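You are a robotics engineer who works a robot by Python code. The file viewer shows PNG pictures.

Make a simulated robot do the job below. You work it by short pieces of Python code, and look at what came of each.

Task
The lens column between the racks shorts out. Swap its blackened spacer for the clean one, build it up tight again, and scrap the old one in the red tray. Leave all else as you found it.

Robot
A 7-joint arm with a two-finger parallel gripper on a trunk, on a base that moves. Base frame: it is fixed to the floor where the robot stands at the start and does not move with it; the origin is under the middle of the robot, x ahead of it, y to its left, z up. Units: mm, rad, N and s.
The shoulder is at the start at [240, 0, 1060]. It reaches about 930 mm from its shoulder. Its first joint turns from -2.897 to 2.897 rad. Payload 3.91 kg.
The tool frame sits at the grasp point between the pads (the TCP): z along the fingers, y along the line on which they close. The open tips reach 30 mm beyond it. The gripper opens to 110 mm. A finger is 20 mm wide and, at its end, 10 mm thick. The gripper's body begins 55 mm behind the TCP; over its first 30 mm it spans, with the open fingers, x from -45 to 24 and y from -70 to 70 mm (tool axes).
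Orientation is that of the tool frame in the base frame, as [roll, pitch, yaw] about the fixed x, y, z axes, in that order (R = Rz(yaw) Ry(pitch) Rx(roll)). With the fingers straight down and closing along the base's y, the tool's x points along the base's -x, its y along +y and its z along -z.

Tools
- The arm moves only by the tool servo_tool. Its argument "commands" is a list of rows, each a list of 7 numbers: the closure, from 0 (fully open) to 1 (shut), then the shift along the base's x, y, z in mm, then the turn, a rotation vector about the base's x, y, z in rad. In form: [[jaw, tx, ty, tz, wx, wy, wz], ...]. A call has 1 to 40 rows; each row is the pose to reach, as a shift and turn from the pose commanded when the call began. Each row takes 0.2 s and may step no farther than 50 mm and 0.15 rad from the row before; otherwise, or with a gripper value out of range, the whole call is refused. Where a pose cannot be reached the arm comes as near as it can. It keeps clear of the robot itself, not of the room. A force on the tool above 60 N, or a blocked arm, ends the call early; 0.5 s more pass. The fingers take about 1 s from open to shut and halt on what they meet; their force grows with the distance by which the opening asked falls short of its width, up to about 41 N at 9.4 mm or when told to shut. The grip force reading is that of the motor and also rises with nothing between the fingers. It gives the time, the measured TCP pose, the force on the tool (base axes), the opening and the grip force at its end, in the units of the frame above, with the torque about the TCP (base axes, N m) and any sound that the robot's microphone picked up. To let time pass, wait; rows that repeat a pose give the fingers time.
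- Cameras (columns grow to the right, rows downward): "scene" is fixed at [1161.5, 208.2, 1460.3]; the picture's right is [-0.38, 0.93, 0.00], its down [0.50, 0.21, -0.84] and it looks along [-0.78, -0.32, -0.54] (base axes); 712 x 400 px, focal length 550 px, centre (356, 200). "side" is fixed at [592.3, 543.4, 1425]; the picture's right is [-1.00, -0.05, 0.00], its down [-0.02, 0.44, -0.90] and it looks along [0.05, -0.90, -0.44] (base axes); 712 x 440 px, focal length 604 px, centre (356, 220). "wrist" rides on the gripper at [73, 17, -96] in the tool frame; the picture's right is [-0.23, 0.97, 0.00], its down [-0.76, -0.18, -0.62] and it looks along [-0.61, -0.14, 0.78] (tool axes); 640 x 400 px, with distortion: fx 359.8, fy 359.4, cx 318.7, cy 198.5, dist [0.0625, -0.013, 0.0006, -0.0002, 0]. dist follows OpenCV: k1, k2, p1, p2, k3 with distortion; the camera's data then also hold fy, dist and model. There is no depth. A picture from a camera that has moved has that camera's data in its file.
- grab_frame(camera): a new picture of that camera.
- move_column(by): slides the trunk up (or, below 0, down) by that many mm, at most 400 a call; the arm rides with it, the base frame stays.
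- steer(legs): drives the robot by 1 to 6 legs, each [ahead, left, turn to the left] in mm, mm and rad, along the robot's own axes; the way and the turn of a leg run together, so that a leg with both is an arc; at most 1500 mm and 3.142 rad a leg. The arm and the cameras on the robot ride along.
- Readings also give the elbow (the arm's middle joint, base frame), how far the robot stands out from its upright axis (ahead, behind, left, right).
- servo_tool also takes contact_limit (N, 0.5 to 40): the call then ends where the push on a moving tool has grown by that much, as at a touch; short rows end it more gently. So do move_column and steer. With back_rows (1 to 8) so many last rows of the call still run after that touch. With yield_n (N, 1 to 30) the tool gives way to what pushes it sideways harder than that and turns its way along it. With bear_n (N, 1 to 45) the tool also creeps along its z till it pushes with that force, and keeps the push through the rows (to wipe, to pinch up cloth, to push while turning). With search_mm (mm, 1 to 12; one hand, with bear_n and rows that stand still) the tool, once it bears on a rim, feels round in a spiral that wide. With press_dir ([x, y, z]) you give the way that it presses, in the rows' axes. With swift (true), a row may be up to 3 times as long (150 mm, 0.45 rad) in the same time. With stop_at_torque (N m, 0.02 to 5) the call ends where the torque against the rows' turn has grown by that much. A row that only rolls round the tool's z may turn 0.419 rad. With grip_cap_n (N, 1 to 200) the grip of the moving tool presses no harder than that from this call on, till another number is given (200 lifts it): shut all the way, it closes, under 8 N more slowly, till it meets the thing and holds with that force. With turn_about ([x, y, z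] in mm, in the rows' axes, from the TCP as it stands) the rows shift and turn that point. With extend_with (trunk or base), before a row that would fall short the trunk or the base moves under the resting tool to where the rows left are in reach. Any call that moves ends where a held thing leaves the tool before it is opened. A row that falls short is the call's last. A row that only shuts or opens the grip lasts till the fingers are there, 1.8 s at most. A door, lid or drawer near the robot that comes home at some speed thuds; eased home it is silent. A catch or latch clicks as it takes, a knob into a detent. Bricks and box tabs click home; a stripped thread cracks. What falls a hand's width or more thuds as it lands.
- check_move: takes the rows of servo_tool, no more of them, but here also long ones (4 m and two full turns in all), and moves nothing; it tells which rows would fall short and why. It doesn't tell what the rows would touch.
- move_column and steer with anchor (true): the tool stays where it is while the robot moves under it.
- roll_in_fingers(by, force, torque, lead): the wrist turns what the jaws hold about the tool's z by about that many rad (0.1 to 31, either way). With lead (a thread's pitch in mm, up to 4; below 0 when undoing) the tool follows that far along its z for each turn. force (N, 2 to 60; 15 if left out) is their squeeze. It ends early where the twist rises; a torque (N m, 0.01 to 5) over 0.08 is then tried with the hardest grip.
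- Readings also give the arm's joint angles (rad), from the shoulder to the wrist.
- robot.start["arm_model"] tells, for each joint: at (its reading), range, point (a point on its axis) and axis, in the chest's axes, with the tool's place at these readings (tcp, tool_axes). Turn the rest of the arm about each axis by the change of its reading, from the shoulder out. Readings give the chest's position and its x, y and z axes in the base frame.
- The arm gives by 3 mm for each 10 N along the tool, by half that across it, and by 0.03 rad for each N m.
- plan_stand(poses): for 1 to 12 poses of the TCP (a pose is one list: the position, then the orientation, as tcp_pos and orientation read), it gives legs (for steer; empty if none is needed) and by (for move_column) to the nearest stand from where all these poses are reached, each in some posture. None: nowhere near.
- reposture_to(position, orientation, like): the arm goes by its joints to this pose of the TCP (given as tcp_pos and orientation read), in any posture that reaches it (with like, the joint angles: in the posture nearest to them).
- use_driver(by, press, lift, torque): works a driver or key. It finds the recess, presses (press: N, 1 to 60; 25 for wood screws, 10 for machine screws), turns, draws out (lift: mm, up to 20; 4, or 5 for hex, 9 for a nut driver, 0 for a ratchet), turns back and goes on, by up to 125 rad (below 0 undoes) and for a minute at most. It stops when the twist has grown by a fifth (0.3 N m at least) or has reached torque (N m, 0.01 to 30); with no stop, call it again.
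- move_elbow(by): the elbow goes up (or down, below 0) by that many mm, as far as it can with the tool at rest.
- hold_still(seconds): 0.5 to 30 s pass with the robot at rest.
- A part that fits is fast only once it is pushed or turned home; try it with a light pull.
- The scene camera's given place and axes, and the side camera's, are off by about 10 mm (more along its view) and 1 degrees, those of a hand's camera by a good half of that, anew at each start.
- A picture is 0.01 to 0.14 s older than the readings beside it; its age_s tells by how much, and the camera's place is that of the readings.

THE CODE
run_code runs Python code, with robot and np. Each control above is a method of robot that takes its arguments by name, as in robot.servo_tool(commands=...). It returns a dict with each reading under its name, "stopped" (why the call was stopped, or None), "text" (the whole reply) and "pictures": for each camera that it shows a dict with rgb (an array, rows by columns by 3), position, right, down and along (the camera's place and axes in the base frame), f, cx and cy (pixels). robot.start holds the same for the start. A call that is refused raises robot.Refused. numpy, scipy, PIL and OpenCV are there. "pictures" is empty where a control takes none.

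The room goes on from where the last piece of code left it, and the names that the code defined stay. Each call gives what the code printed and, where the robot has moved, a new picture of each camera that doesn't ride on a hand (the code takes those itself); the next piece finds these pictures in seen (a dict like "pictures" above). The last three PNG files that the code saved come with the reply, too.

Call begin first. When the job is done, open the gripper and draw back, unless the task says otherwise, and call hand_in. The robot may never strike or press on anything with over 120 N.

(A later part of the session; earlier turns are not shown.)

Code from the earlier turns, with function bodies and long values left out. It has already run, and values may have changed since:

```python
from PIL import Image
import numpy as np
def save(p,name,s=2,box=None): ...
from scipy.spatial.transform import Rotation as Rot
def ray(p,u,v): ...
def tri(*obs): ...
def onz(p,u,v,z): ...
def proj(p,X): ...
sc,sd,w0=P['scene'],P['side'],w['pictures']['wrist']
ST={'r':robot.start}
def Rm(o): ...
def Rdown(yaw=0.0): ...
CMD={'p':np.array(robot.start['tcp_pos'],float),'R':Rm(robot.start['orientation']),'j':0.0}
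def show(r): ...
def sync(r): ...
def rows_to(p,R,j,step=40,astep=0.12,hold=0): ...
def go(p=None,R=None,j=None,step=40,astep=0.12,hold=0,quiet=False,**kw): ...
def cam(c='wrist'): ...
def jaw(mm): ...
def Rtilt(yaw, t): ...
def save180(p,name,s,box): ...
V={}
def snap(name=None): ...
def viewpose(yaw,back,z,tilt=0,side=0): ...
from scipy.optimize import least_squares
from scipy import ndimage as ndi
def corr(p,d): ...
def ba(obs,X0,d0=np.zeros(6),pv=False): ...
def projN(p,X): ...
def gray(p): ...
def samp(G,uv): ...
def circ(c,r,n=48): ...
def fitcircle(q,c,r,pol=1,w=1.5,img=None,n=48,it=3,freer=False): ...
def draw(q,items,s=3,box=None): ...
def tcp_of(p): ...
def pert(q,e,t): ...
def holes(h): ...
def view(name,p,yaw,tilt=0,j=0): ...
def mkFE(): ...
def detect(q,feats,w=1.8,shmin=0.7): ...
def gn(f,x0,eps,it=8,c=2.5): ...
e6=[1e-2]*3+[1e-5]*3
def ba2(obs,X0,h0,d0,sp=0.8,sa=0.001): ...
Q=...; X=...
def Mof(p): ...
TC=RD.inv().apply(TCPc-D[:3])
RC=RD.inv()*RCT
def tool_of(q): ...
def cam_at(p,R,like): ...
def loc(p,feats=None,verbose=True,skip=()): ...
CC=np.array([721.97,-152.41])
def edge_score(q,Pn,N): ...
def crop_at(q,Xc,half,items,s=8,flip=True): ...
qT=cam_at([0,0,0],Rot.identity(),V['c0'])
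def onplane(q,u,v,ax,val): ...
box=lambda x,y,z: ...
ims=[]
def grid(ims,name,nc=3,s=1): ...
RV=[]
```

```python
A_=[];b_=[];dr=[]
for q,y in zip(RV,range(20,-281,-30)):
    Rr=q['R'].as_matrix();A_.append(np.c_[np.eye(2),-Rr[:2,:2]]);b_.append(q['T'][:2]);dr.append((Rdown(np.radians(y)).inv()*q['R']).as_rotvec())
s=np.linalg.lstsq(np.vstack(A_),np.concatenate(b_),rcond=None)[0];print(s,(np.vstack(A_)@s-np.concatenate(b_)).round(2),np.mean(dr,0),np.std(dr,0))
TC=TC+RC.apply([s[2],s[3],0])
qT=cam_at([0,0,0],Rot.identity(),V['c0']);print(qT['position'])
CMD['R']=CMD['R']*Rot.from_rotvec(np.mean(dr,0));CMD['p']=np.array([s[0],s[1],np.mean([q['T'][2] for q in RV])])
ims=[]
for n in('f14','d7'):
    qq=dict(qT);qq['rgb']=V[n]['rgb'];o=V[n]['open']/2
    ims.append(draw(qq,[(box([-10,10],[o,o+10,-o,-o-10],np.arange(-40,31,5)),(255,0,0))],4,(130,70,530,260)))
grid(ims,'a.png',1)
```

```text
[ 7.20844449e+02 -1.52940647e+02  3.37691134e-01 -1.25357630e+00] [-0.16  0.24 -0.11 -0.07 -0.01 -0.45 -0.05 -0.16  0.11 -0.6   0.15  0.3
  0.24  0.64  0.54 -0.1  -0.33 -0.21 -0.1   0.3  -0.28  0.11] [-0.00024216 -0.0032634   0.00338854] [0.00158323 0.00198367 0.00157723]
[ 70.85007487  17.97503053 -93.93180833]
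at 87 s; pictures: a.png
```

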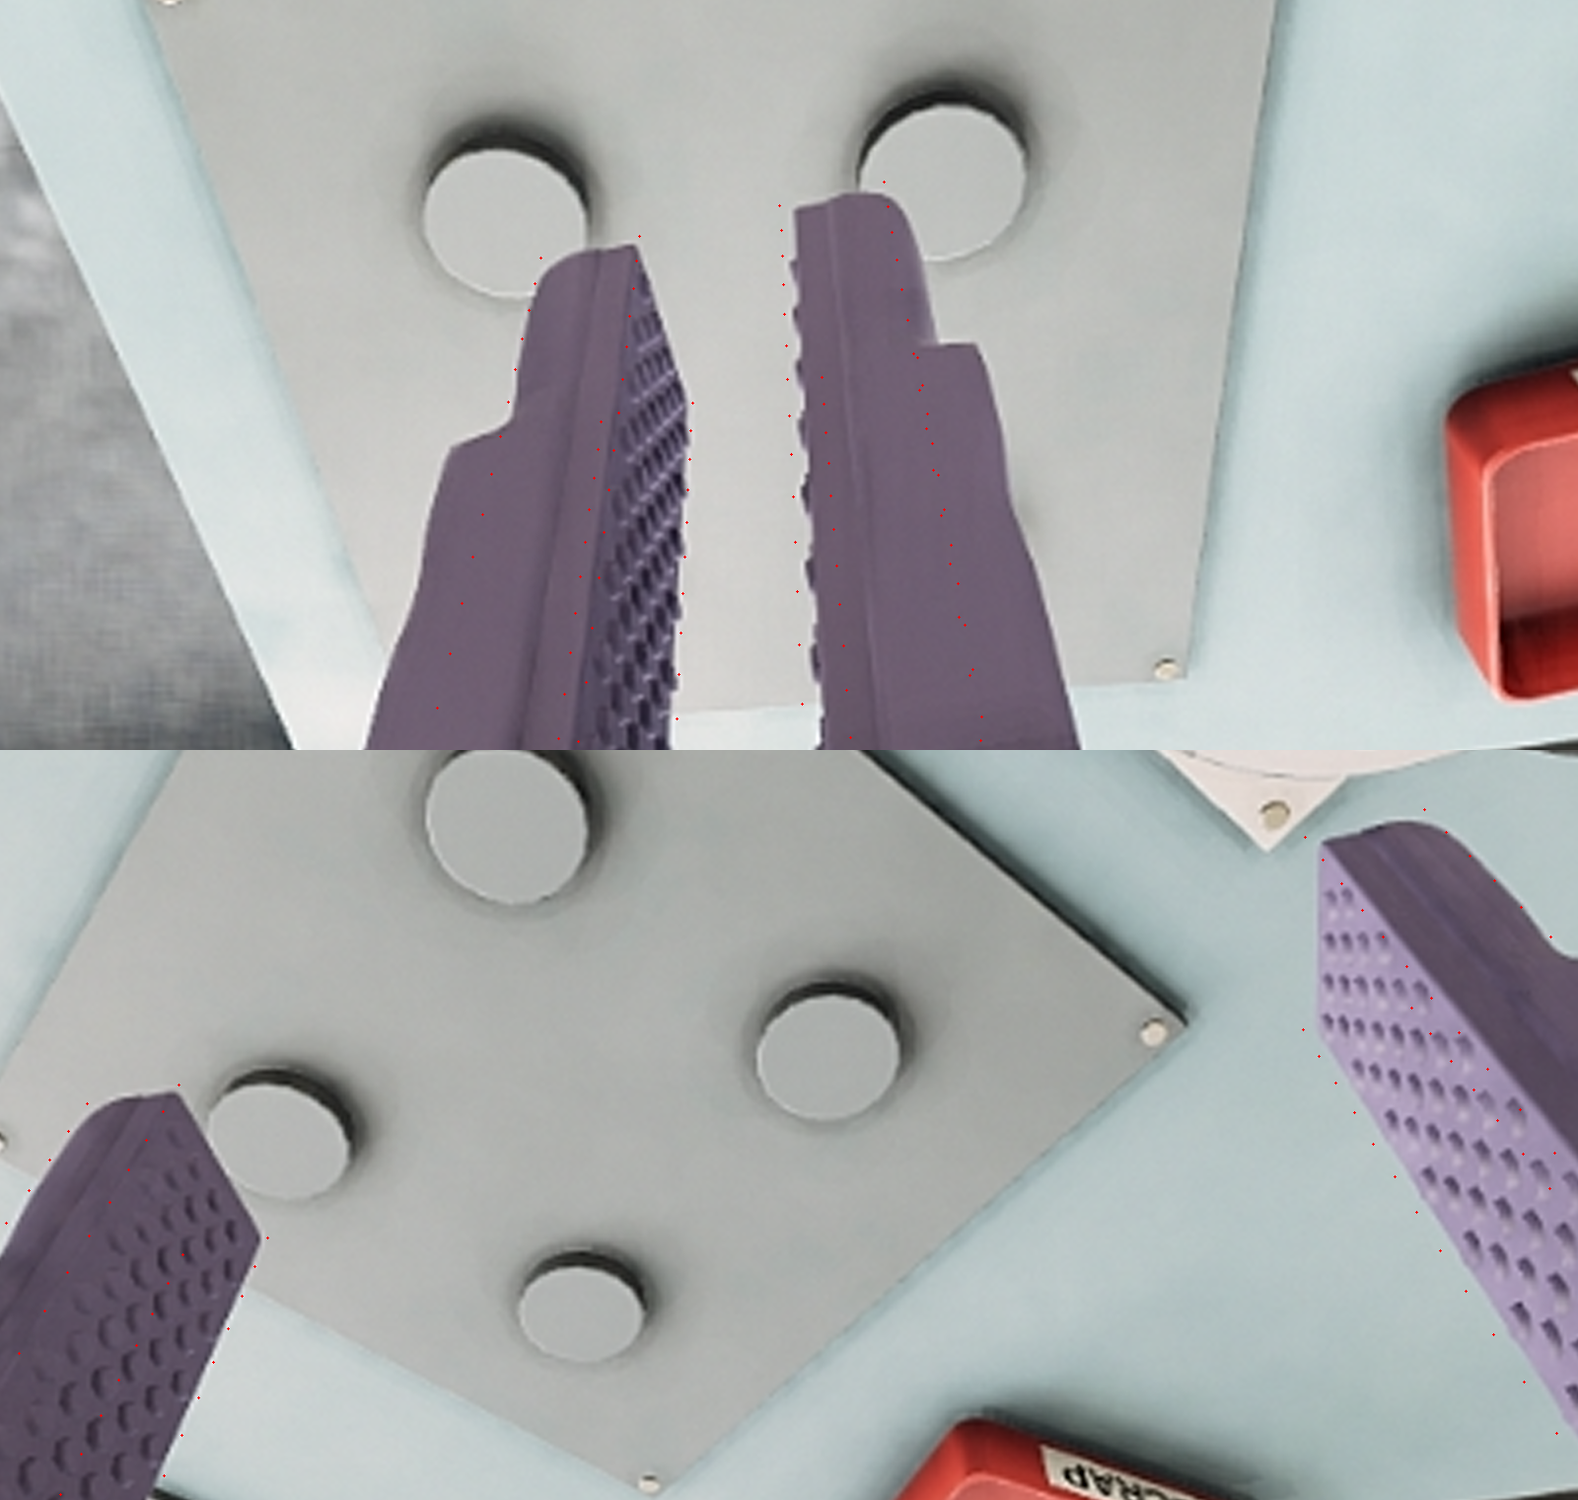

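```python
TC=TC+RC.apply([0,0.35,0]);qT=cam_at([0,0,0],Rot.identity(),V['c0'])
AM=robot.start['arm_model'];q0j=np.array(AM['at']);JP=np.array(AM['point']);JA=np.array(AM['axis']);JA/=np.linalg.norm(JA,axis=1)[:,None];JR=np.array(AM['range'])
def fk(qj,chest,head=0):
    R=Rot.from_euler('z',head).as_matrix();t=np.array(chest,float);pts=[];ax=[]
    for i in range(7):
        pts.append(R@JP[i]+t);ax.append(R@JA[i]);Ri=Rot.from_rotvec(JA[i]*(qj[i]-q0j[i])).as_matrix()
        t=t+R@(JP[i]-Ri@JP[i]);R=R@Ri
    return R@np.array(AM['tcp'])+t,Rot.from_matrix(R@np.array(AM['tool_axes']).T),np.array(pts),np.array(ax)
r=ST['r'];print(fk(r['joint angles'],r['chest position'])[0],r['tcp_pos'])
def ik(p,R,chest,seed,head=0):
    def f(x):
        a,b,_,_=fk(x,chest,head);return np.r_[a-p,200*(b*R.inv()).as_rotvec(),0.5*(x-seed)]
    s=least_squares(f,np.clip(seed,JR[:,0]+.02,JR[:,1]-.02),bounds=(JR[:,0]+.01,JR[:,1]-.01));return s.x,np.linalg.norm(s.fun[:6])
SP=np.array([767.8,-106.8])
def slant(al,ph,su,zl):
    al,ph=np.radians(al),np.radians(ph);R=Rtilt(al,-(np.pi/2-ph));u=np.array([np.cos(al),np.sin(al),0])
    corner=np.array([*SP,zl+20*np.cos(ph)])-su*u
    return corner-R.apply([10,0,30]),R
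p,R=slant(62,23,5,870);print(p,R.as_matrix().round(2))
print(robot.plan_stand(poses=[[*p,*R.as_euler('xyz')]])['text'])
rng=np.random.default_rng(0)
for cy,cz in [(0,1147),(200,1147),(350,1147),(350,1000)]:
    sols=[]
    for k in range(14):
        x,e=ik(p,R,[140,cy,cz],rng.uniform(JR[:,0],JR[:,1]) if k else np.array([0.7,1.9,-1.4,1.6,-1.2,1.7,1.5]))
        if e<1: sols.append(x);print(cy,cz,x.round(2),fk(x,[140,cy,cz])[2][3].round(0))
```

```text
[ 722.1517414  -152.7980231  1166.06914353] [723.3, -154.1, 1166.1]
[780.25153928 -83.38206053 890.92698239] [[-0.18 -0.88 -0.43]
 [-0.34  0.47 -0.81]
 [ 0.92 -0.   -0.39]]
legs: [[75.0, 0.0, 0.0]]
by: -100.0
0 1147 [ 0.21  1.7  -2.43  1.05 -1.45  2.    2.68] [ 597.  -54. 1166.]
0 1147 [-0.44  0.85  0.63  1.05  1.45  2.    1.53] [510. 106. 931.]
0 1147 [-0.65  1.45  1.91  1.05 -2.8  -1.5  -1.22] [ 544.  188. 1093.]
0 1147 [-0.65  1.42  1.86  1.05  0.39  1.51  1.89] [ 542.  189. 1084.]
0 1147 [ 0.21  1.7  -2.43  1.05 -1.45  2.    2.68] [ 597.  -54. 1166.]
0 1147 [-0.67  1.14  1.36  1.05 -2.26 -1.68 -1.48] [ 521.  177. 1003.]
0 1147 [ 2.47 -1.14 -1.77  1.05 -2.26 -1.68 -1.47] [ 521.  177. 1004.]
0 1147 [ 2.49 -1.08 -1.89  1.05 -2.16 -1.73 -1.51] [518. 168. 988.]
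0 1147 [-0.45  0.85  0.63  1.05 -1.69 -2.   -1.61] [510. 106. 931.]
0 1147 [-0.66  1.11  1.3   1.05  0.94  1.71  1.65] [519. 172. 994.]
0 1147 [ 0.21  1.7  -2.43  1.05 -1.45  2.    2.68] [ 597.  -54. 1166.]
0 1147 [-0.42  1.74  2.56  1.05 -0.33  1.5   2.29] [ 576.  130. 1178.]
200 1147 [ 0.6   1.6  -2.22  1.02 -1.94  1.95  2.42] [ 554.   20. 1137.]
200 1147 [-0.14  0.88  0.67  1.02  1.45  1.69  1.43] [535. 218. 938.]
200 1147 [ 0.27  0.8  -0.17  1.02  2.03  2.    1.48] [514. 131. 921.]
200 1147 [ 2.81 -1.14 -1.79  1.02  0.88  1.41  1.55] [ 564.  275. 1004.]
200 1147 [ 2.81 -1.14 -1.79  1.02  0.88  1.41  1.55] [ 564.  275. 1004.]
200 1147 [0.07 0.8  0.22 1.02 1.77 1.86 1.44] [521. 171. 922.]
200 1147 [-0.12  1.71  2.5   1.02  2.69 -1.27 -0.98] [ 600.  223. 1169.]
200 1147 [-0.16  1.68  2.4   1.02 -0.34  1.25  2.11] [ 600.  235. 1159.]
200 1147 [-0.34  1.34  1.72  1.02  0.48  1.28  1.71] [ 581.  283. 1061.]
200 1147 [-0.1   1.73  2.56  1.02  2.63 -1.29 -0.96] [ 600.  216. 1174.]
350 1147 [ 0.65  1.52 -2.27  0.64 -2.05  1.7   2.12] [ 541.  153. 1107.]
350 1147 [0.07 1.33 1.64 0.64 0.45 1.26 1.7 ] [ 585.  291. 1058.]
350 1147 [ 0.73  1.29 -1.53  0.64 -2.85  1.86  1.93] [ 521.  144. 1049.]
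350 1147 [-2.56 -1.04  2.56  0.64 -0.67 -1.81 -1.5 ] [523. 187. 991.]
350 1147 [ 0.14  1.51  2.22  0.64 -0.21  1.24  1.9 ] [ 591.  273. 1104.]
350 1147 [ 0.09  1.19  1.2   0.64 -2.23 -1.35 -1.56] [ 574.  286. 1024.]
350 1147 [0.24 1.04 0.53 0.64 1.53 1.54 1.52] [552. 257. 989.]
350 1147 [0.07 1.33 1.63 0.64 0.45 1.26 1.7 ] [ 585.  291. 1057.]
350 1147 [ 0.58  1.59 -2.56  0.64  1.38 -1.61 -0.99] [ 552.  168. 1123.]
350 1147 [ 0.22  1.59  2.56  0.64  2.56 -1.28 -1.13] [ 587.  252. 1123.]
350 1147 [ 0.56  1.03 -0.52  0.64 -0.73 -1.79 -1.52] [524. 191. 989.]
350 1000 [ 0.75  1.79 -2.2   0.86 -2.01  1.83  2.03] [ 521.  130. 1058.]
350 1000 [ 0.17  1.89  2.56  0.86 -0.64  1.28  1.9 ] [ 583.  272. 1086.]
350 1000 [0.05 1.27 0.96 0.86 1.09 1.43 1.26] [588. 303. 912.]
350 1000 [ 0.63  1.16 -0.57  0.86 -0.71 -1.97 -1.77] [527. 164. 883.]
350 1000 [ 0.63  1.89 -2.56  0.86 -1.68  1.69  2.07] [ 534.  158. 1086.]
350 1000 [0.15 1.17 0.64 0.86 1.38 1.56 1.22] [576. 278. 887.]
350 1000 [ 0.63  1.89 -2.56  0.86  1.46 -1.69 -1.07] [ 534.  158. 1086.]
350 1000 [0.   1.69 1.94 0.86 0.02 1.2  1.63] [ 599.  317. 1030.]
350 1000 [ 0.83  1.59 -1.72  0.86 -2.53  2.    1.89] [ 509.  109. 1002.]
350 1000 [ 0.54  1.12 -0.34  0.86  2.21  1.91  1.3 ] [536. 186. 873.]
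350 1000 [ 0.66  1.18 -0.67  0.86 -0.61 -2.   -1.74] [524. 155. 889.]
at 87 s; pictures: scene, side
```

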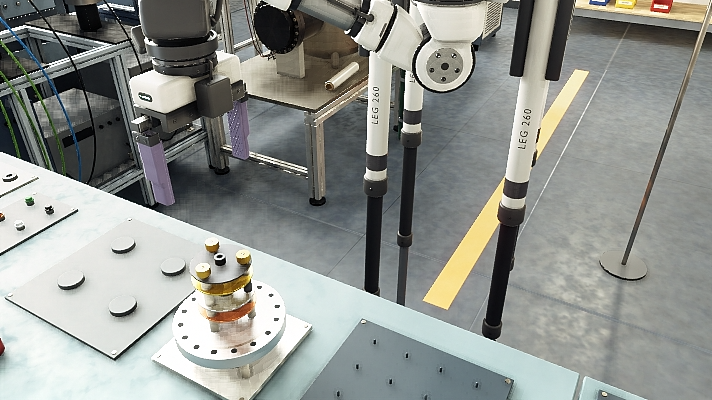

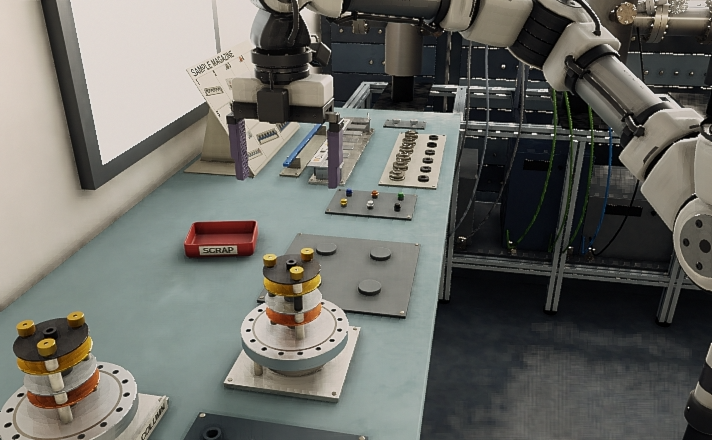

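```python
print('pole',onz(sc,625,265,0),'bench edge',onz(Q['w0'],0,90,860),onz(Q['w0'],490,42,860))
def ik3(p,R,chest,j3,seed,head=0):
    def f(x):
        a,b,_,_=fk(x,chest,head);return np.r_[a-p,200*(b*R.inv()).as_rotvec(),50*(x[2]-j3)]
    s=least_squares(f,seed);return s.x,np.linalg.norm(s.fun[:6])
for ch in [(140,0,1147),(200,0,1147),(200,0,1050),(140,200,1147),(200,200,1147),(200,300,1147),(220,400,1147),(220,400,1050),(260,300,1147)]:
    for j3 in(-1.7,-2.1,-2.45):
        x,e=ik3(p,R,ch,j3,np.array([0.6,1.6,-2.2,1.0,-1.9,1.9,2.4]));print(ch,x.round(2),round(e,1),fk(x,ch)[2][3].round(0))
```

```text
pole [-895.1  569.1    0. ] bench edge [ 507.7 -272.7  860. ] [585.3 299.4 860. ]
(140, 0, 1147) [ 0.41  1.33 -1.7   1.05 -2.29  2.4   2.53] 0.0 [ 574. -107. 1057.]
(140, 0, 1147) [ 0.33  1.55 -2.1   1.05 -1.79  2.18  2.67] 0.0 [ 590.  -89. 1123.]
(140, 0, 1147) [ 0.21  1.7  -2.45  1.05 -1.44  1.99  2.68] 0.0 [ 597.  -52. 1168.]
(200, 0, 1147) [ 0.57  1.29 -1.7   1.38 -2.21  2.52  2.73] 0.0 [ 609. -157. 1043.]
(200, 0, 1147) [ 0.46  1.61 -2.1   1.38 -1.67  2.21  2.9 ] 0.0 [ 636. -134. 1142.]
(200, 0, 1147) [ 0.29  1.81 -2.45  1.38 -1.35  1.94  2.88] 0.0 [ 648.  -81. 1206.]
(200, 0, 1050) [ 0.59  1.5  -1.7   1.48 -1.96  2.57  2.78] 0.0 [ 617. -172. 1021.]
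(200, 0, 1050) [ 0.48  1.83 -2.1   1.48 -1.51  2.23  2.87] 0.0 [ 626. -136. 1126.]
(200, 0, 1050) [ 0.3   2.03 -2.45  1.48 -1.25  1.98  2.81] 0.0 [ 626.  -78. 1185.]
(140, 200, 1147) [ 0.71  1.33 -1.7   1.02 -2.57  2.18  2.21] 0.0 [ 528.   -0. 1058.]
(140, 200, 1147) [ 0.63  1.55 -2.1   1.02 -2.07  2.01  2.39] 0.0 [ 548.   11. 1121.]
(140, 200, 1147) [ 0.51  1.69 -2.45  1.02 -1.7   1.83  2.45] 0.0 [ 565.   43. 1164.]
(200, 200, 1147) [ 0.91  1.3  -1.7   1.35 -2.6   2.31  2.29] 0.0 [ 541.  -50. 1045.]
(200, 200, 1147) [ 0.8   1.6  -2.1   1.35 -2.03  2.07  2.56] 0.0 [ 573.  -37. 1141.]
(200, 200, 1147) [ 0.63  1.8  -2.45  1.35 -1.67  1.82  2.63] 0.0 [ 601.    8. 1202.]
(200, 300, 1147) [ 0.99  1.32 -1.7   1.2  -2.69  2.13  2.13] 0.0 [ 520.   29. 1052.]
(200, 300, 1147) [ 0.9   1.58 -2.1   1.2  -2.17  1.94  2.36] 0.0 [ 548.   38. 1133.]
(200, 300, 1147) [ 0.75  1.75 -2.45  1.2  -1.81  1.74  2.46] 0.0 [ 578.   72. 1186.]
(220, 400, 1147) [ 1.07  1.33 -1.7   1.05 -2.75  1.93  2.  ] 0.0 [ 519.  111. 1057.]
(220, 400, 1147) [ 0.99  1.56 -2.1   1.06 -2.28  1.79  2.2 ] 0.0 [ 542.  116. 1124.]
(220, 400, 1147) [ 0.86  1.71 -2.45  1.06 -1.93  1.62  2.3 ] 0.0 [ 571.  141. 1169.]
(220, 400, 1050) [ 1.11  1.51 -1.7   1.17 -2.62  2.01  1.95] 0.0 [ 511.   94. 1023.]
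(220, 400, 1050) [ 1.03  1.75 -2.1   1.17 -2.16  1.83  2.15] 0.0 [ 531.  110. 1098.]
(220, 400, 1050) [ 0.89  1.91 -2.45  1.17 -1.83  1.64  2.24] 0.0 [ 557.  144. 1145.]
(260, 300, 1147) [ 1.18  1.27 -1.7   1.47 -2.77  2.23  2.14] 0.0 [ 523.   -3. 1035.]
(260, 300, 1147) [ 1.06  1.62 -2.1   1.48 -2.18  2.    2.47] 0.0 [5.630e+02 1.000e+00 1.147e+03]
(260, 300, 1147) [ 0.87  1.84 -2.45  1.48 -1.82  1.73  2.6 ] 0.0 [ 606.   44. 1216.]
at 87 s; pictures: none, as the robot has not moved
```

```python
best=[]
vv=['w5','d6','d0','w3'];Gs={v:ndi.gaussian_filter(gray(V[v]),1.2) for v in vv}
print(onz(Q['w5'],222,289.5,1021.4),onz(Q['w5'],226.5,182.5,918.1),onz(Q['w5'],290,220,918.1),onz(Q['w5'],207,187.5,918.1),onz(Q['w5'],281,246,918.1))
pts=np.array([onz(Q['w5'],u/2,v/2,918.1)[:2] for u,v in[(413,375),(452,365),(497,368),(537,384),(566,410),(579,440),(577,469),(562,492),(388,398)]])
s=least_squares(lambda c:np.linalg.norm(pts-c[:2],axis=1)-c[2],[950,20,65]);print(s.x,s.fun.round(1));FC=s.x[:2]
print('sign',onz(Q['w2'],284,243,880),onz(Q['w2'],436,234,880),tri((Q['w2'],283.5,238.5),(Q['w1'],275,239),(Q['d5'],319,249)))
# fixed cameras
def calfix(p,pairs):
    Xs=np.array([a for a,b in pairs]);uv=np.array([b for a,b in pairs],float)
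    d,res,sg=gn(lambda d:np.r_[((projN(corr(p,d),Xs)-uv)/0.5).ravel(),d/np.r_[10,10,20,[0.02]*3]],np.zeros(6),np.array(e6));print(d.round(3),(res[:-6]*.5).round(1));return d
DS=calfix(sd,[(X['H'],(291.2,261.8)),(X['A'],(296.5,269.8)),(X['B'],(307,250.7)),(X['C'],(269.7,257)),(X['S2'],(333.7,393)),(X['S3'],(229.5,379.5)),(X['S1'],(354.7,328.7)),(X['R2'],(202,415)),(X['G2'],(261.5,297)),(X['P1'],(369.5,286.5)),(X['G1'],(402,312)),(X['G4'],(300,234)),([*FC,1021.4],(49.3,330.3))])
DC=calfix(sc,[(X['H'],(219.5,256.3)),(X['A'],(242.7,253.5)),(X['B'],(211.7,241.2)),(X['C'],(202.7,267)),(X['S2'],(305.7,326)),(X['S4'],(158.7,356)),(X['S3'],(241,398.5)),(X['R1'],(363,321.5)),(X['P1'],(172.7,265)),(X['P2'],(122,304.5)),(X['G2'],(113,353)),(X['R3'],(507.5,381)),(X['G4'],(10,296))])
```

```text
[ 968.4   15.1 1021.4] [903.1  24.8 918.1] [977.7  80.9 918.1] [ 9.046e+02 -4.000e-01  9.181e+02] [1020.7   55.6  918.1]
[967.71883232  16.66966265  65.02223671] [ 0.6  0.2  0.2  0.2 -0.3 -0.7 -0.1  0.7 -0.9]
sign [864.1 -36.1 880. ] [883.6  94.4 880. ] (array([868.1, -39.1, 864. ]), [4.0, 3.8, 0.3])
[-2.167e+00  8.870e-01 -5.251e+00 -0.000e+00 -3.000e-03 -2.000e-03] [ 0.  -0.3 -0.1  0.1 -0.   0.1  0.  -0.1 -0.1  0.5  0.3 -0.2  0.1  0.1
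  0.2 -0.4  0.3 -0.   0.1 -0.8 -0.3  0.5 -0.2  0.3 -0.3  0.2]
[ 1.401  4.219 -4.529  0.     0.008  0.007] [-0.1 -0.2 -0.   0.1 -0.3  0.1 -0.1  0.1 -0.2  0.  -0.5 -0.4  0.2  1.2
  0.2  0.2  0.3  0.5  0.1 -0.2  0.9 -0.9 -0.  -0.3 -0.5 -0. ]
at 87 s; pictures: none, as the robot has not moved
```

```python
def fixed(c): return corr(cam(c),DS if c=='side' else DC)
def tgrid(q,T,R,pts): return T+R.apply(pts)
ims=[]
for y in(-270,-180):
    r=go([620,60,1130],Rdown(np.radians(y)),jaw(18),astep=0.15,hold=3);q=fixed('side');T=CMD['p'];R=CMD['R']
    g=np.arange(-100,101,10);gz=np.arange(-270,31,10)
    a=box([0],g,gz) if y==-270 else box(g,[0],gz)
    big=a[(np.abs(a)%50==0).all(1)]
    u,v=proj(q,T+R.apply([0,0,-110]));u=int(u);v=int(v)
    im=draw(q,[(T+R.apply(a),(255,0,0)),(T+R.apply(big),(0,255,0)),(T+R.apply(big+.6),(0,255,0)),(T+R.apply(big-.6),(0,255,0))],3,(u-150,max(v-200,0),u+150,max(v-200,0)+380));ims.append(im)
grid(ims,'a.png',2)
```

```text
t 88.6 p [619.3, 60.4, 1131.2] o [-3.14, -0.004, -1.569] F [-0.7, -0.2, -0.6] T [0.0, 0.01, 0.02] open 18.5 gf 0.0 stop None
t 91.4 p [621.7, 60.6, 1130.5] o [-3.141, 0.001, -0.001] F [0.6, -0.1, 0.0] T [0.0, 0.02, 0.01] open 18.5 gf 0.1 stop None
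at 91 s; pictures: scene, side, a.png
```

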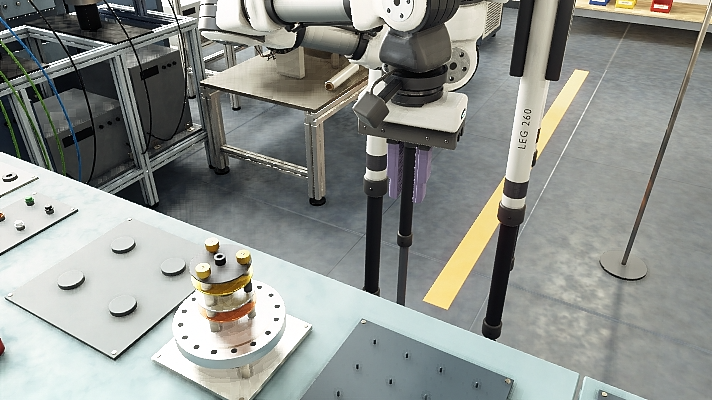

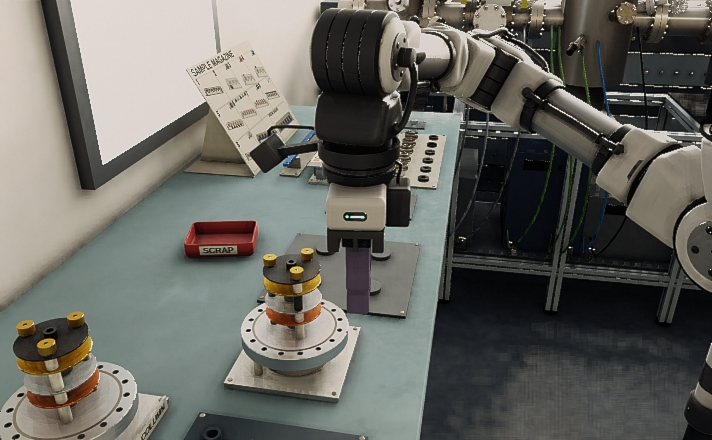

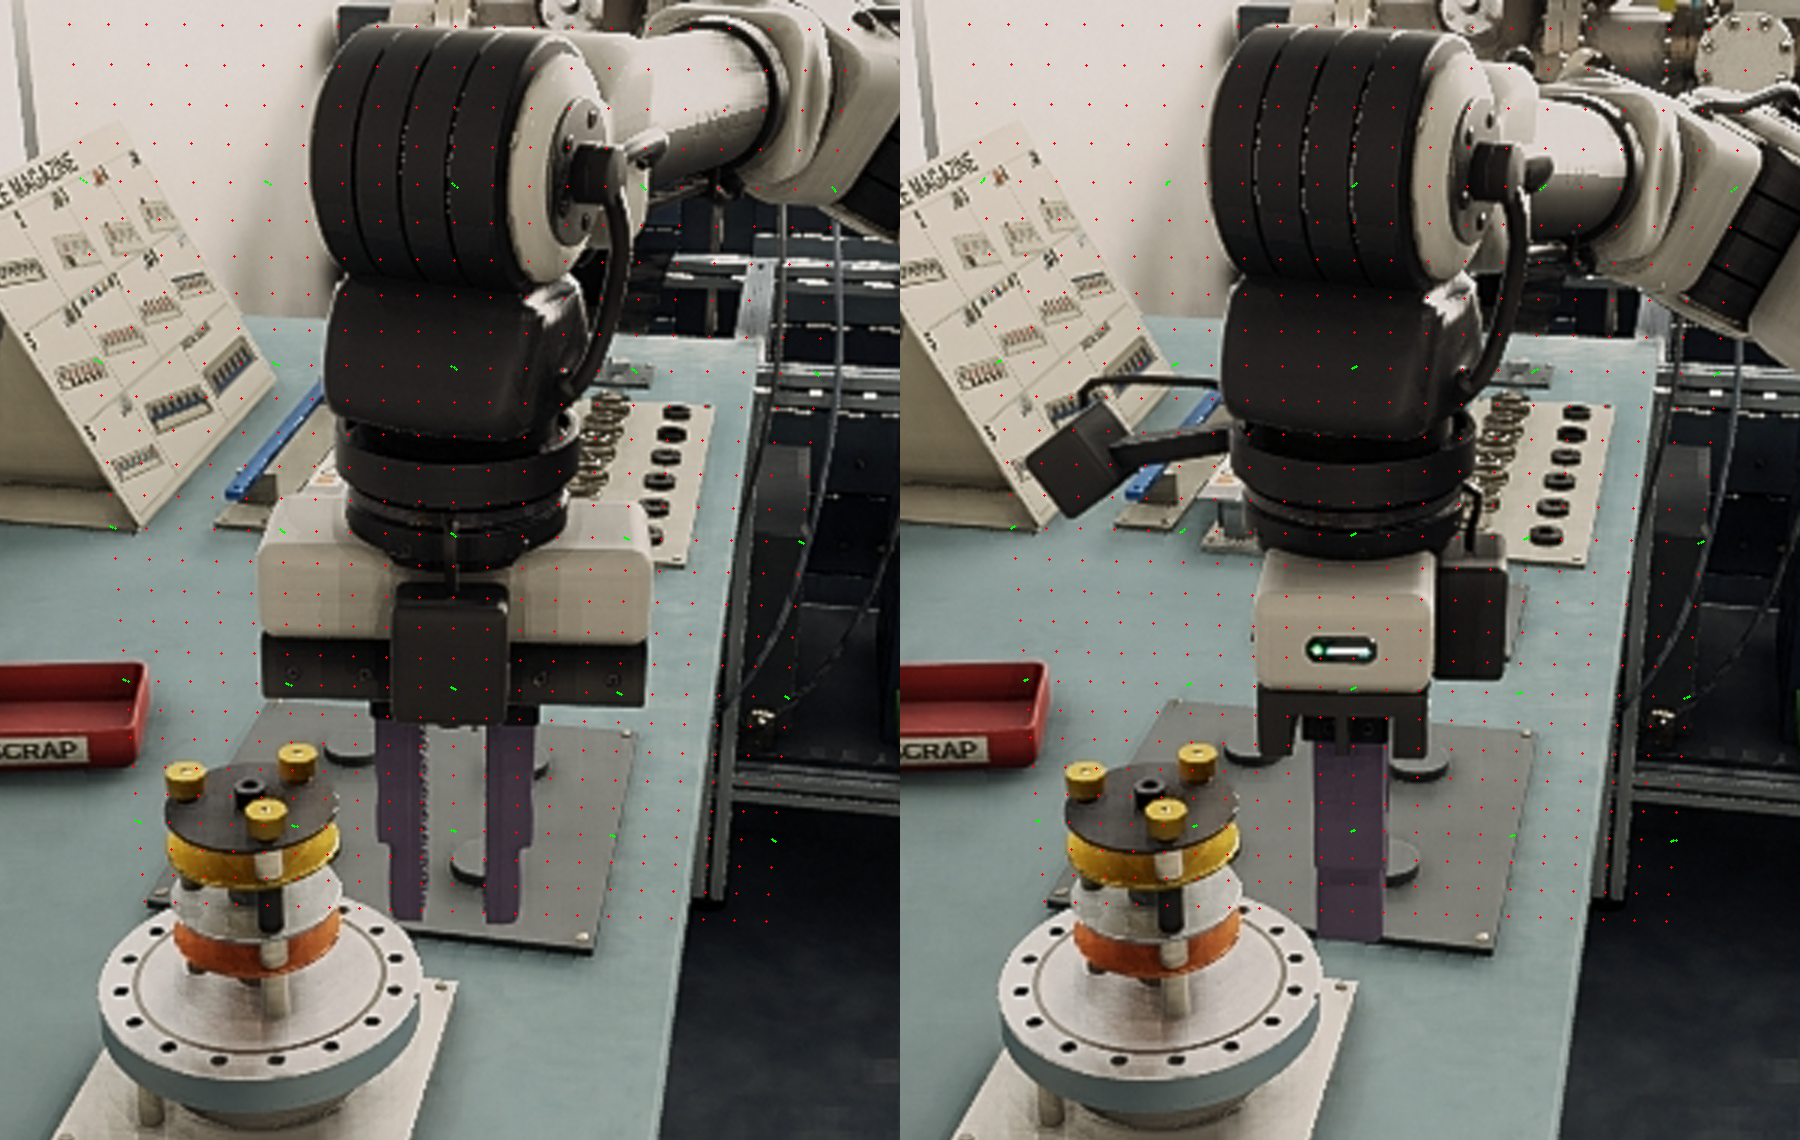

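```python
q7=loc(V['w7'],verbose=False);qs=fixed('side');qc=fixed('scene')
it=[(circ([*SP,868],6,20),(255,0,0)),(circ([*SP,893],6,20),(0,0,255)),(circ([*SP,893],2.5,12),(0,255,255)),(circ([*CC,898.3],76,300),(0,255,0))]
grid([crop_at(q,[*SP,880],28,it,10,fl) for q,fl in [(q7,1),(qs,0),(Q['d2'],1),(Q['w5'],1),(Q['c3'],1),(qc,0)]],'a.png')
```

```text
at 91 s; pictures: a.png
```

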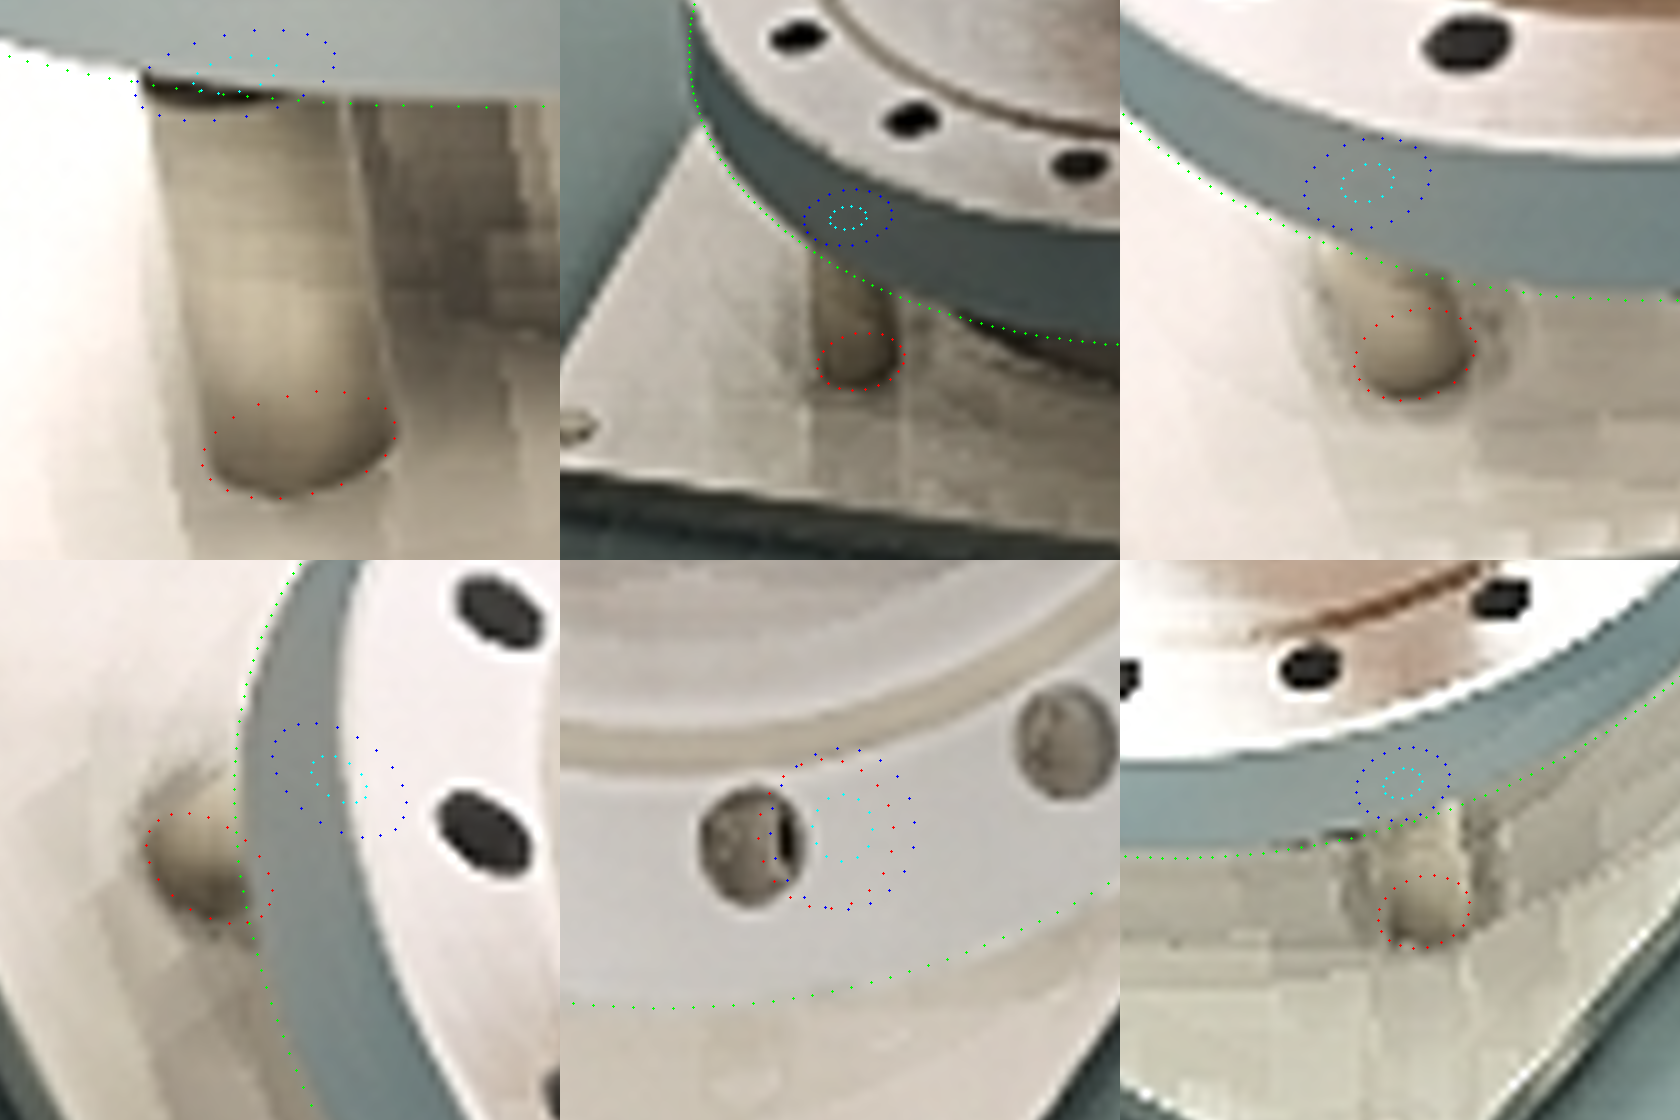

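```python
SP=np.array([767.6,-106.9])
go([620,-60,1165],Rdown(np.radians(-240)),jaw(20),astep=0.15)
go([620,-60,1165],Rdown(np.radians(-290)),jaw(20),astep=0.15)
r=robot.steer(legs=[[70,350,0]]);print(r['text']);sync(r)
save(snap(),'a.png',2)
```

```text
t 93.4 p [620.1, -61.5, 1162.6] o [-3.14, -0.007, -1.048] F [-0.1, -0.1, 0.9] T [0.03, -0.01, 0.01] open 19.9 gf 0.0 stop None
t 95.3 p [620.9, -59.4, 1163.9] o [3.141, 0.0, -1.919] F [0.6, 0.4, 0.0] T [-0.02, -0.03, -0.01] open 19.9 gf 0.1 stop None
clock: 98.6
tcp_pos: [692.7, 284.6, 1164.2]
orientation: [3.14, -0.002, -1.926]
contact_force: [0.4, -0.2, 0.8]
ft_torque: [0.01, 0.0, -0.01]
opening: 19.9
gripper_force: 0.0
joint angles: [1.299, 2.002, -1.208, 2.014, -1.025, 1.686, 2.747]
elbow: [429.8, 45.4, 1311.8]
trunk travel left (down, up): [-664.0, 18.0]
robot x, y, heading: [70.7, 346.5, -0.006]
stands out: [682.0, 340.0, 340.0, 377.0]
chest position: [210.8, 346.5, 1148.8]
chest axes: [[1.0, -0.0059, 0.0001], [0.0059, 1.0, 0.0004], [-0.0001, -0.0004, 1.0]]
at 99 s; pictures: scene, side, a.png
```

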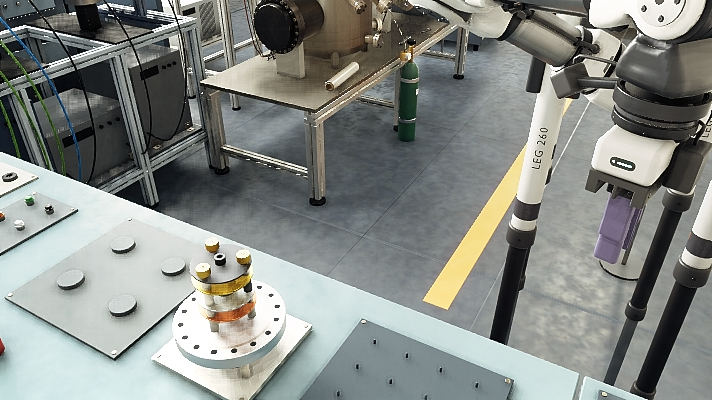

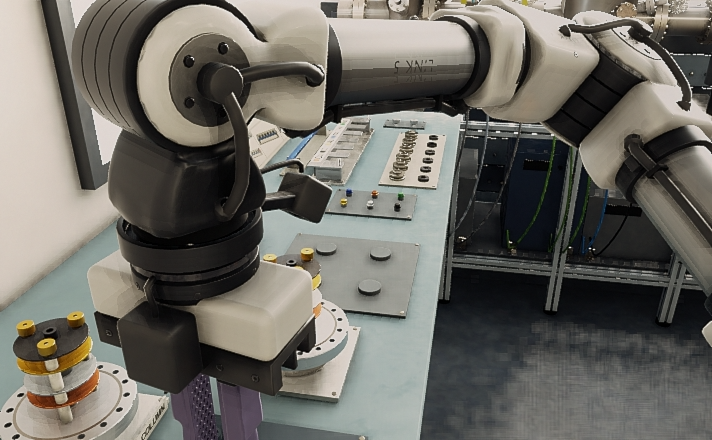

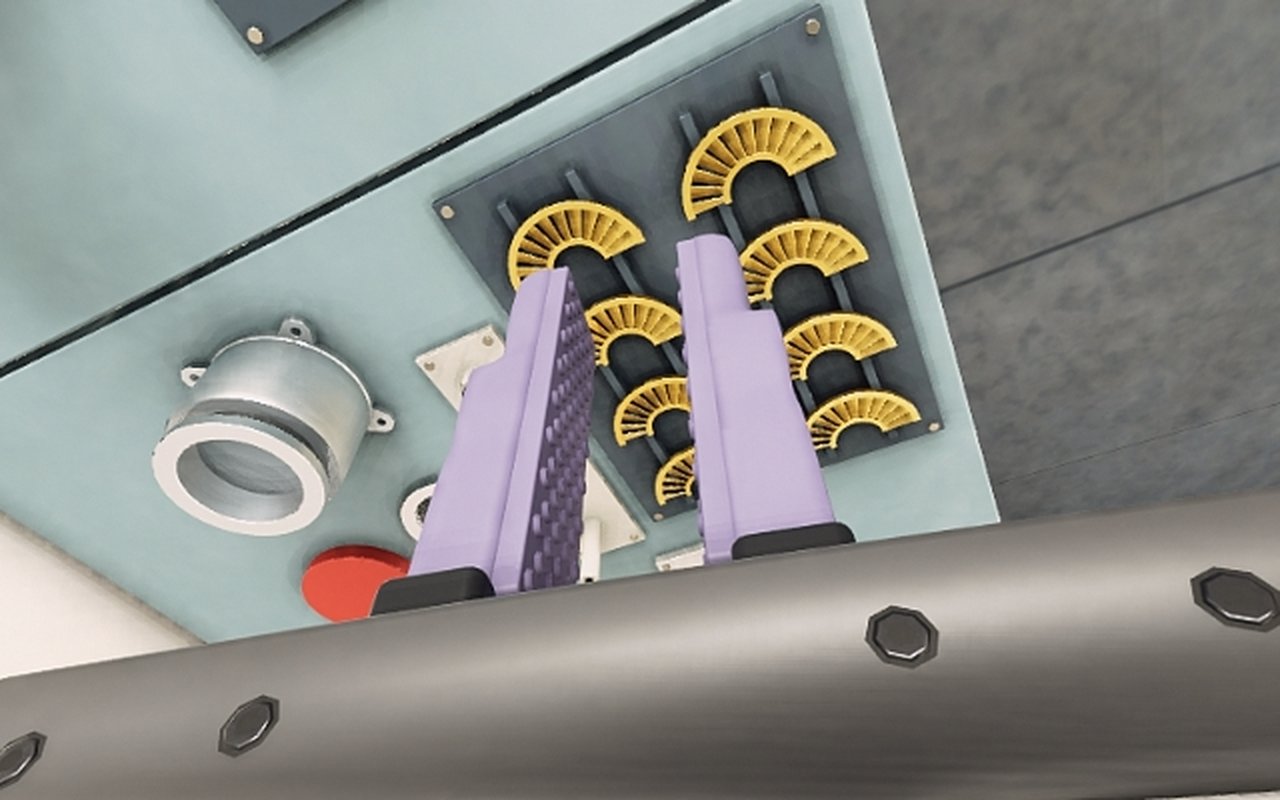

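```python
PG,RG=slant(62,23,5,870);zt=RG.apply([0,0,1]);print(PG)
go([780,20,1130],Rtilt(np.radians(75),np.radians(-25)),hold=0)
P1_=PG-60*zt+[0,0,190]
print(robot.check_move(commands=rows_to(P1_,RG,CMD['j']))['text'])
r=go(P1_,RG,hold=3);print(r['joint angles'],r['elbow'])
p=snap('g0');q=loc(p);save(p,'a.png',2)
print(robot.check_move(commands=rows_to(PG,RG,CMD['j']))['text'])
```

```text
[780.05153928 -83.48206053 890.92698239]
t 100.9 p [778.6, 20.6, 1130.0] o [3.136, -0.434, -1.827] F [0.3, -0.2, -0.5] T [0.0, -0.02, 0.02] open 19.9 gf 0.1 stop None
every row is in reach
t 103.2 p [803.9, -34.6, 1104.6] o [3.139, -1.169, -2.056] F [-0.3, 0.1, -0.3] T [-0.02, -0.02, 0.01] open 19.9 gf 0.0 stop None
[0.895, 1.977, -2.073, 1.272, -1.936, 2.005, 2.168] [545.2, 103.4, 1277.1]
loc [ 804.07  -35.55 1104.11] cmd diff [-1.91 -0.83 -0.26] rot diff [-2.7  2.3  0.6] 9 ('sg', array([0.18, 0.22, 0.21]), 'rms 0.76')
every row is in reach
at 103 s; pictures: scene, side, a.png
```

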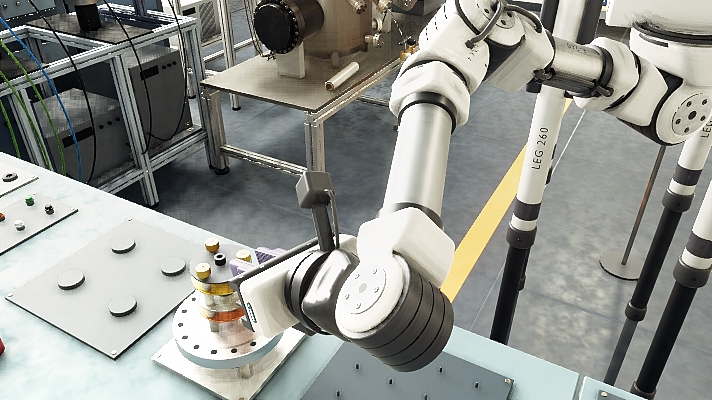

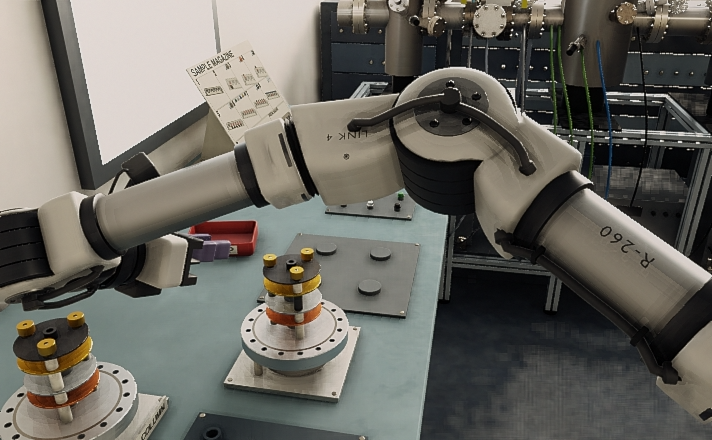

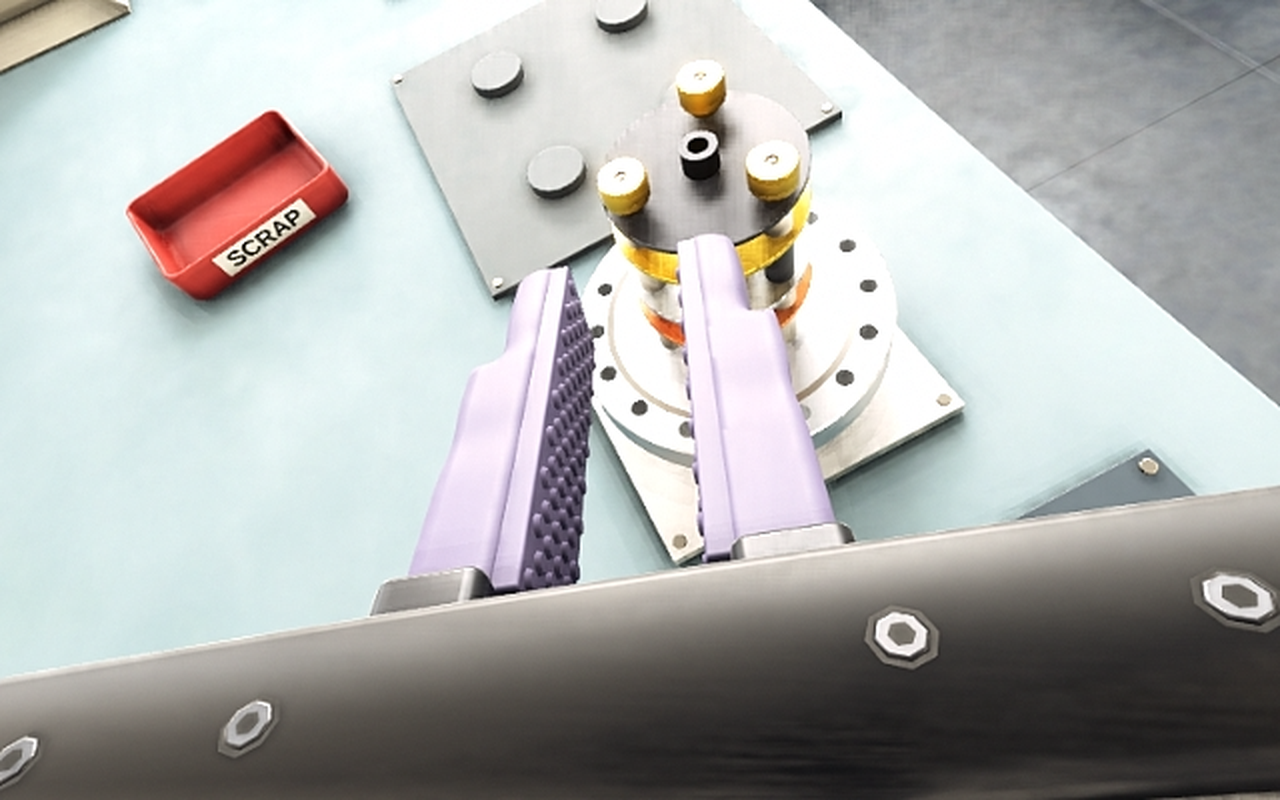

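```python
def adopt(q,rot=True,g=1.0):
    CMD['p']=CMD['p']+g*(q['T']-CMD['p'])
    if rot: CMD['R']=q['R']
adopt(q)
r=go(PG-60*zt+[0,0,80],RG,step=25,hold=1);print(r['joint angles'],r['elbow'])
r=go(PG-60*zt+[0,0,15],RG,step=15,hold=2,contact_limit=5);print(r['joint angles'],r['elbow'])
p=snap('g1');q=loc(p);save(p,'a.png',2)
```

```text
t 104.7 p [806.9, -33.9, 993.7] o [-3.133, -1.167, -2.07] F [0.1, -1.0, -0.4] T [0.03, -0.03, 0.01] open 19.9 gf 0.1 stop None
[0.862, 1.806, -2.143, 1.248, -1.988, 1.946, 2.304] [563.9, 96.1, 1216.8]
t 107.9 p [806.5, -35.3, 929.9] o [-3.135, -1.167, -2.07] F [-0.5, 0.6, 0.1] T [-0.02, -0.03, -0.01] open 19.9 gf 0.0 stop None
[0.829, 1.695, -2.189, 1.182, -2.025, 1.899, 2.354] [577.2, 98.2, 1174.2]
loc [806.26 -35.72 930.42] cmd diff [ 0.27 -1.    1.05] rot diff [ 1.7 -3.9 -1. ] 5 ('sg', array([0.11, 0.15, 0.16]), 'rms 0.45')
at 108 s; pictures: scene, side, a.png
```

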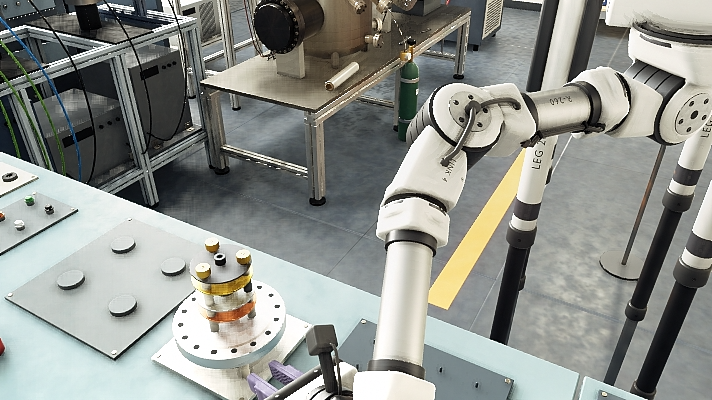

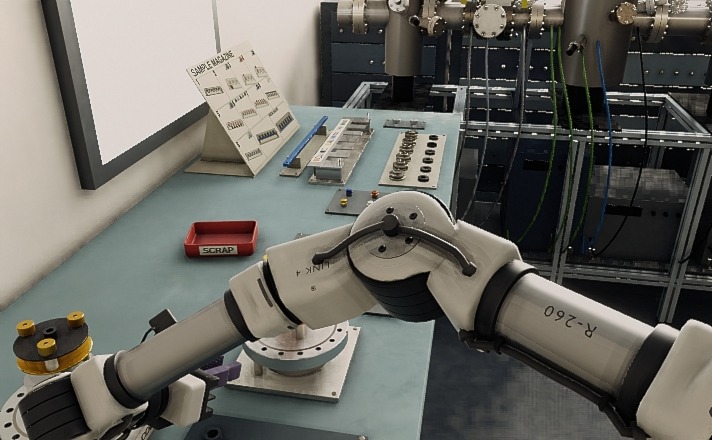

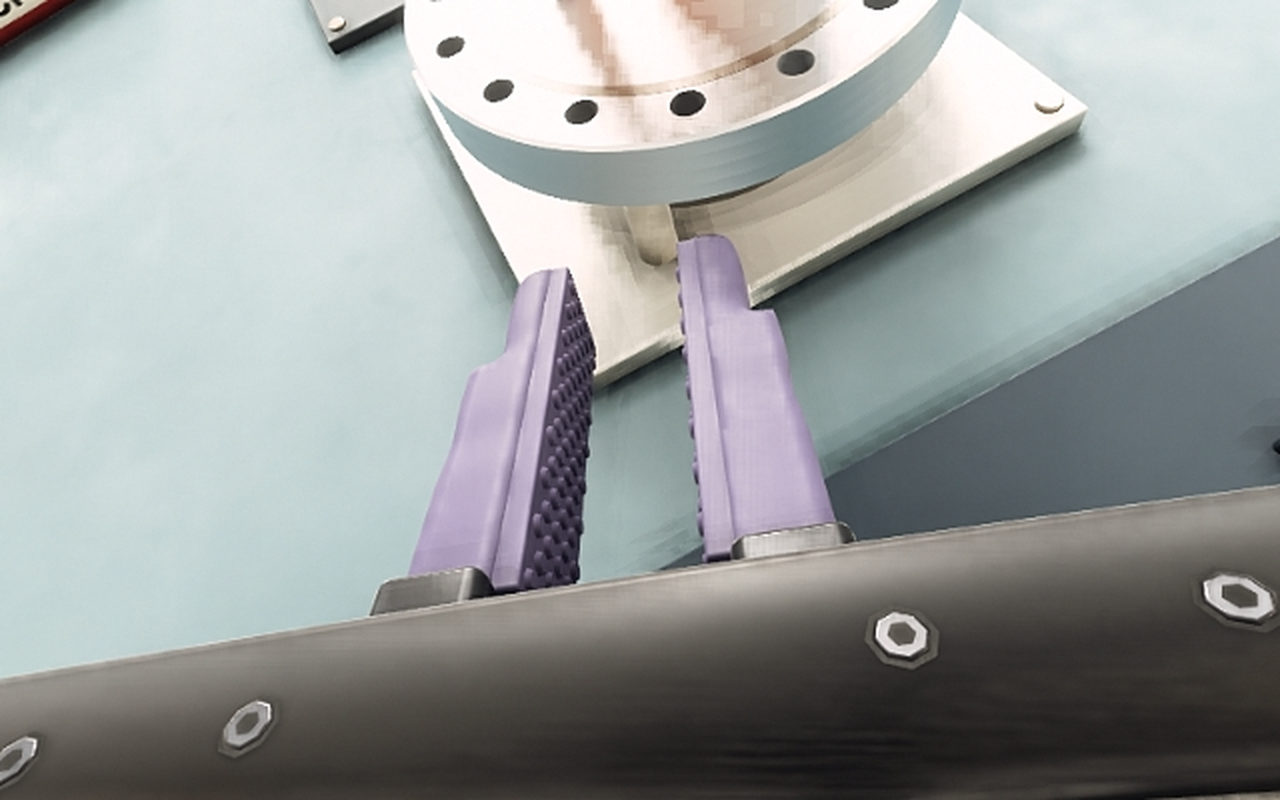

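```python
adopt(q)
r=go(PG-55*zt,RG,step=10,hold=2,contact_limit=4)
r=go(PG-28*zt,RG,step=10,hold=3,contact_limit=4);print(r['joint angles'],r['elbow'])
p=snap('g2');q=loc(p)
it=[(circ([*SP,868],6,20),(255,0,0)),(circ([*CC,898.3],76,300),(0,255,0)),(circ([*CC,918.1],76,300),(0,255,0)),(circ(X['S2'],3.5,12),(255,0,0))]
Image.fromarray(draw(q,it,3,(100,0,640,260))).save('a.png')
```

```text
t 109.2 p [804.1, -37.7, 913.4] o [3.138, -1.173, -2.058] F [0.1, -0.5, 0.1] T [0.02, -0.04, 0.03] open 19.9 gf 0.1 stop None
t 111.1 p [792.7, -60.8, 902.4] o [3.136, -1.174, -2.056] F [0.3, 0.9, -0.8] T [0.0, -0.01, 0.0] open 19.9 gf 0.1 stop None
[0.859, 1.655, -2.225, 1.157, -2.056, 1.845, 2.353] [568.9, 87.2, 1158.2]
loc [792.34 -61.4  901.58] cmd diff [ 0.19 -0.68 -0.29] rot diff [-1.2  4.6 -1.1] 4 ('sg', array([0.07, 0.11, 0.11]), 'rms 0.41')
at 111 s; pictures: scene, side, a.png
```

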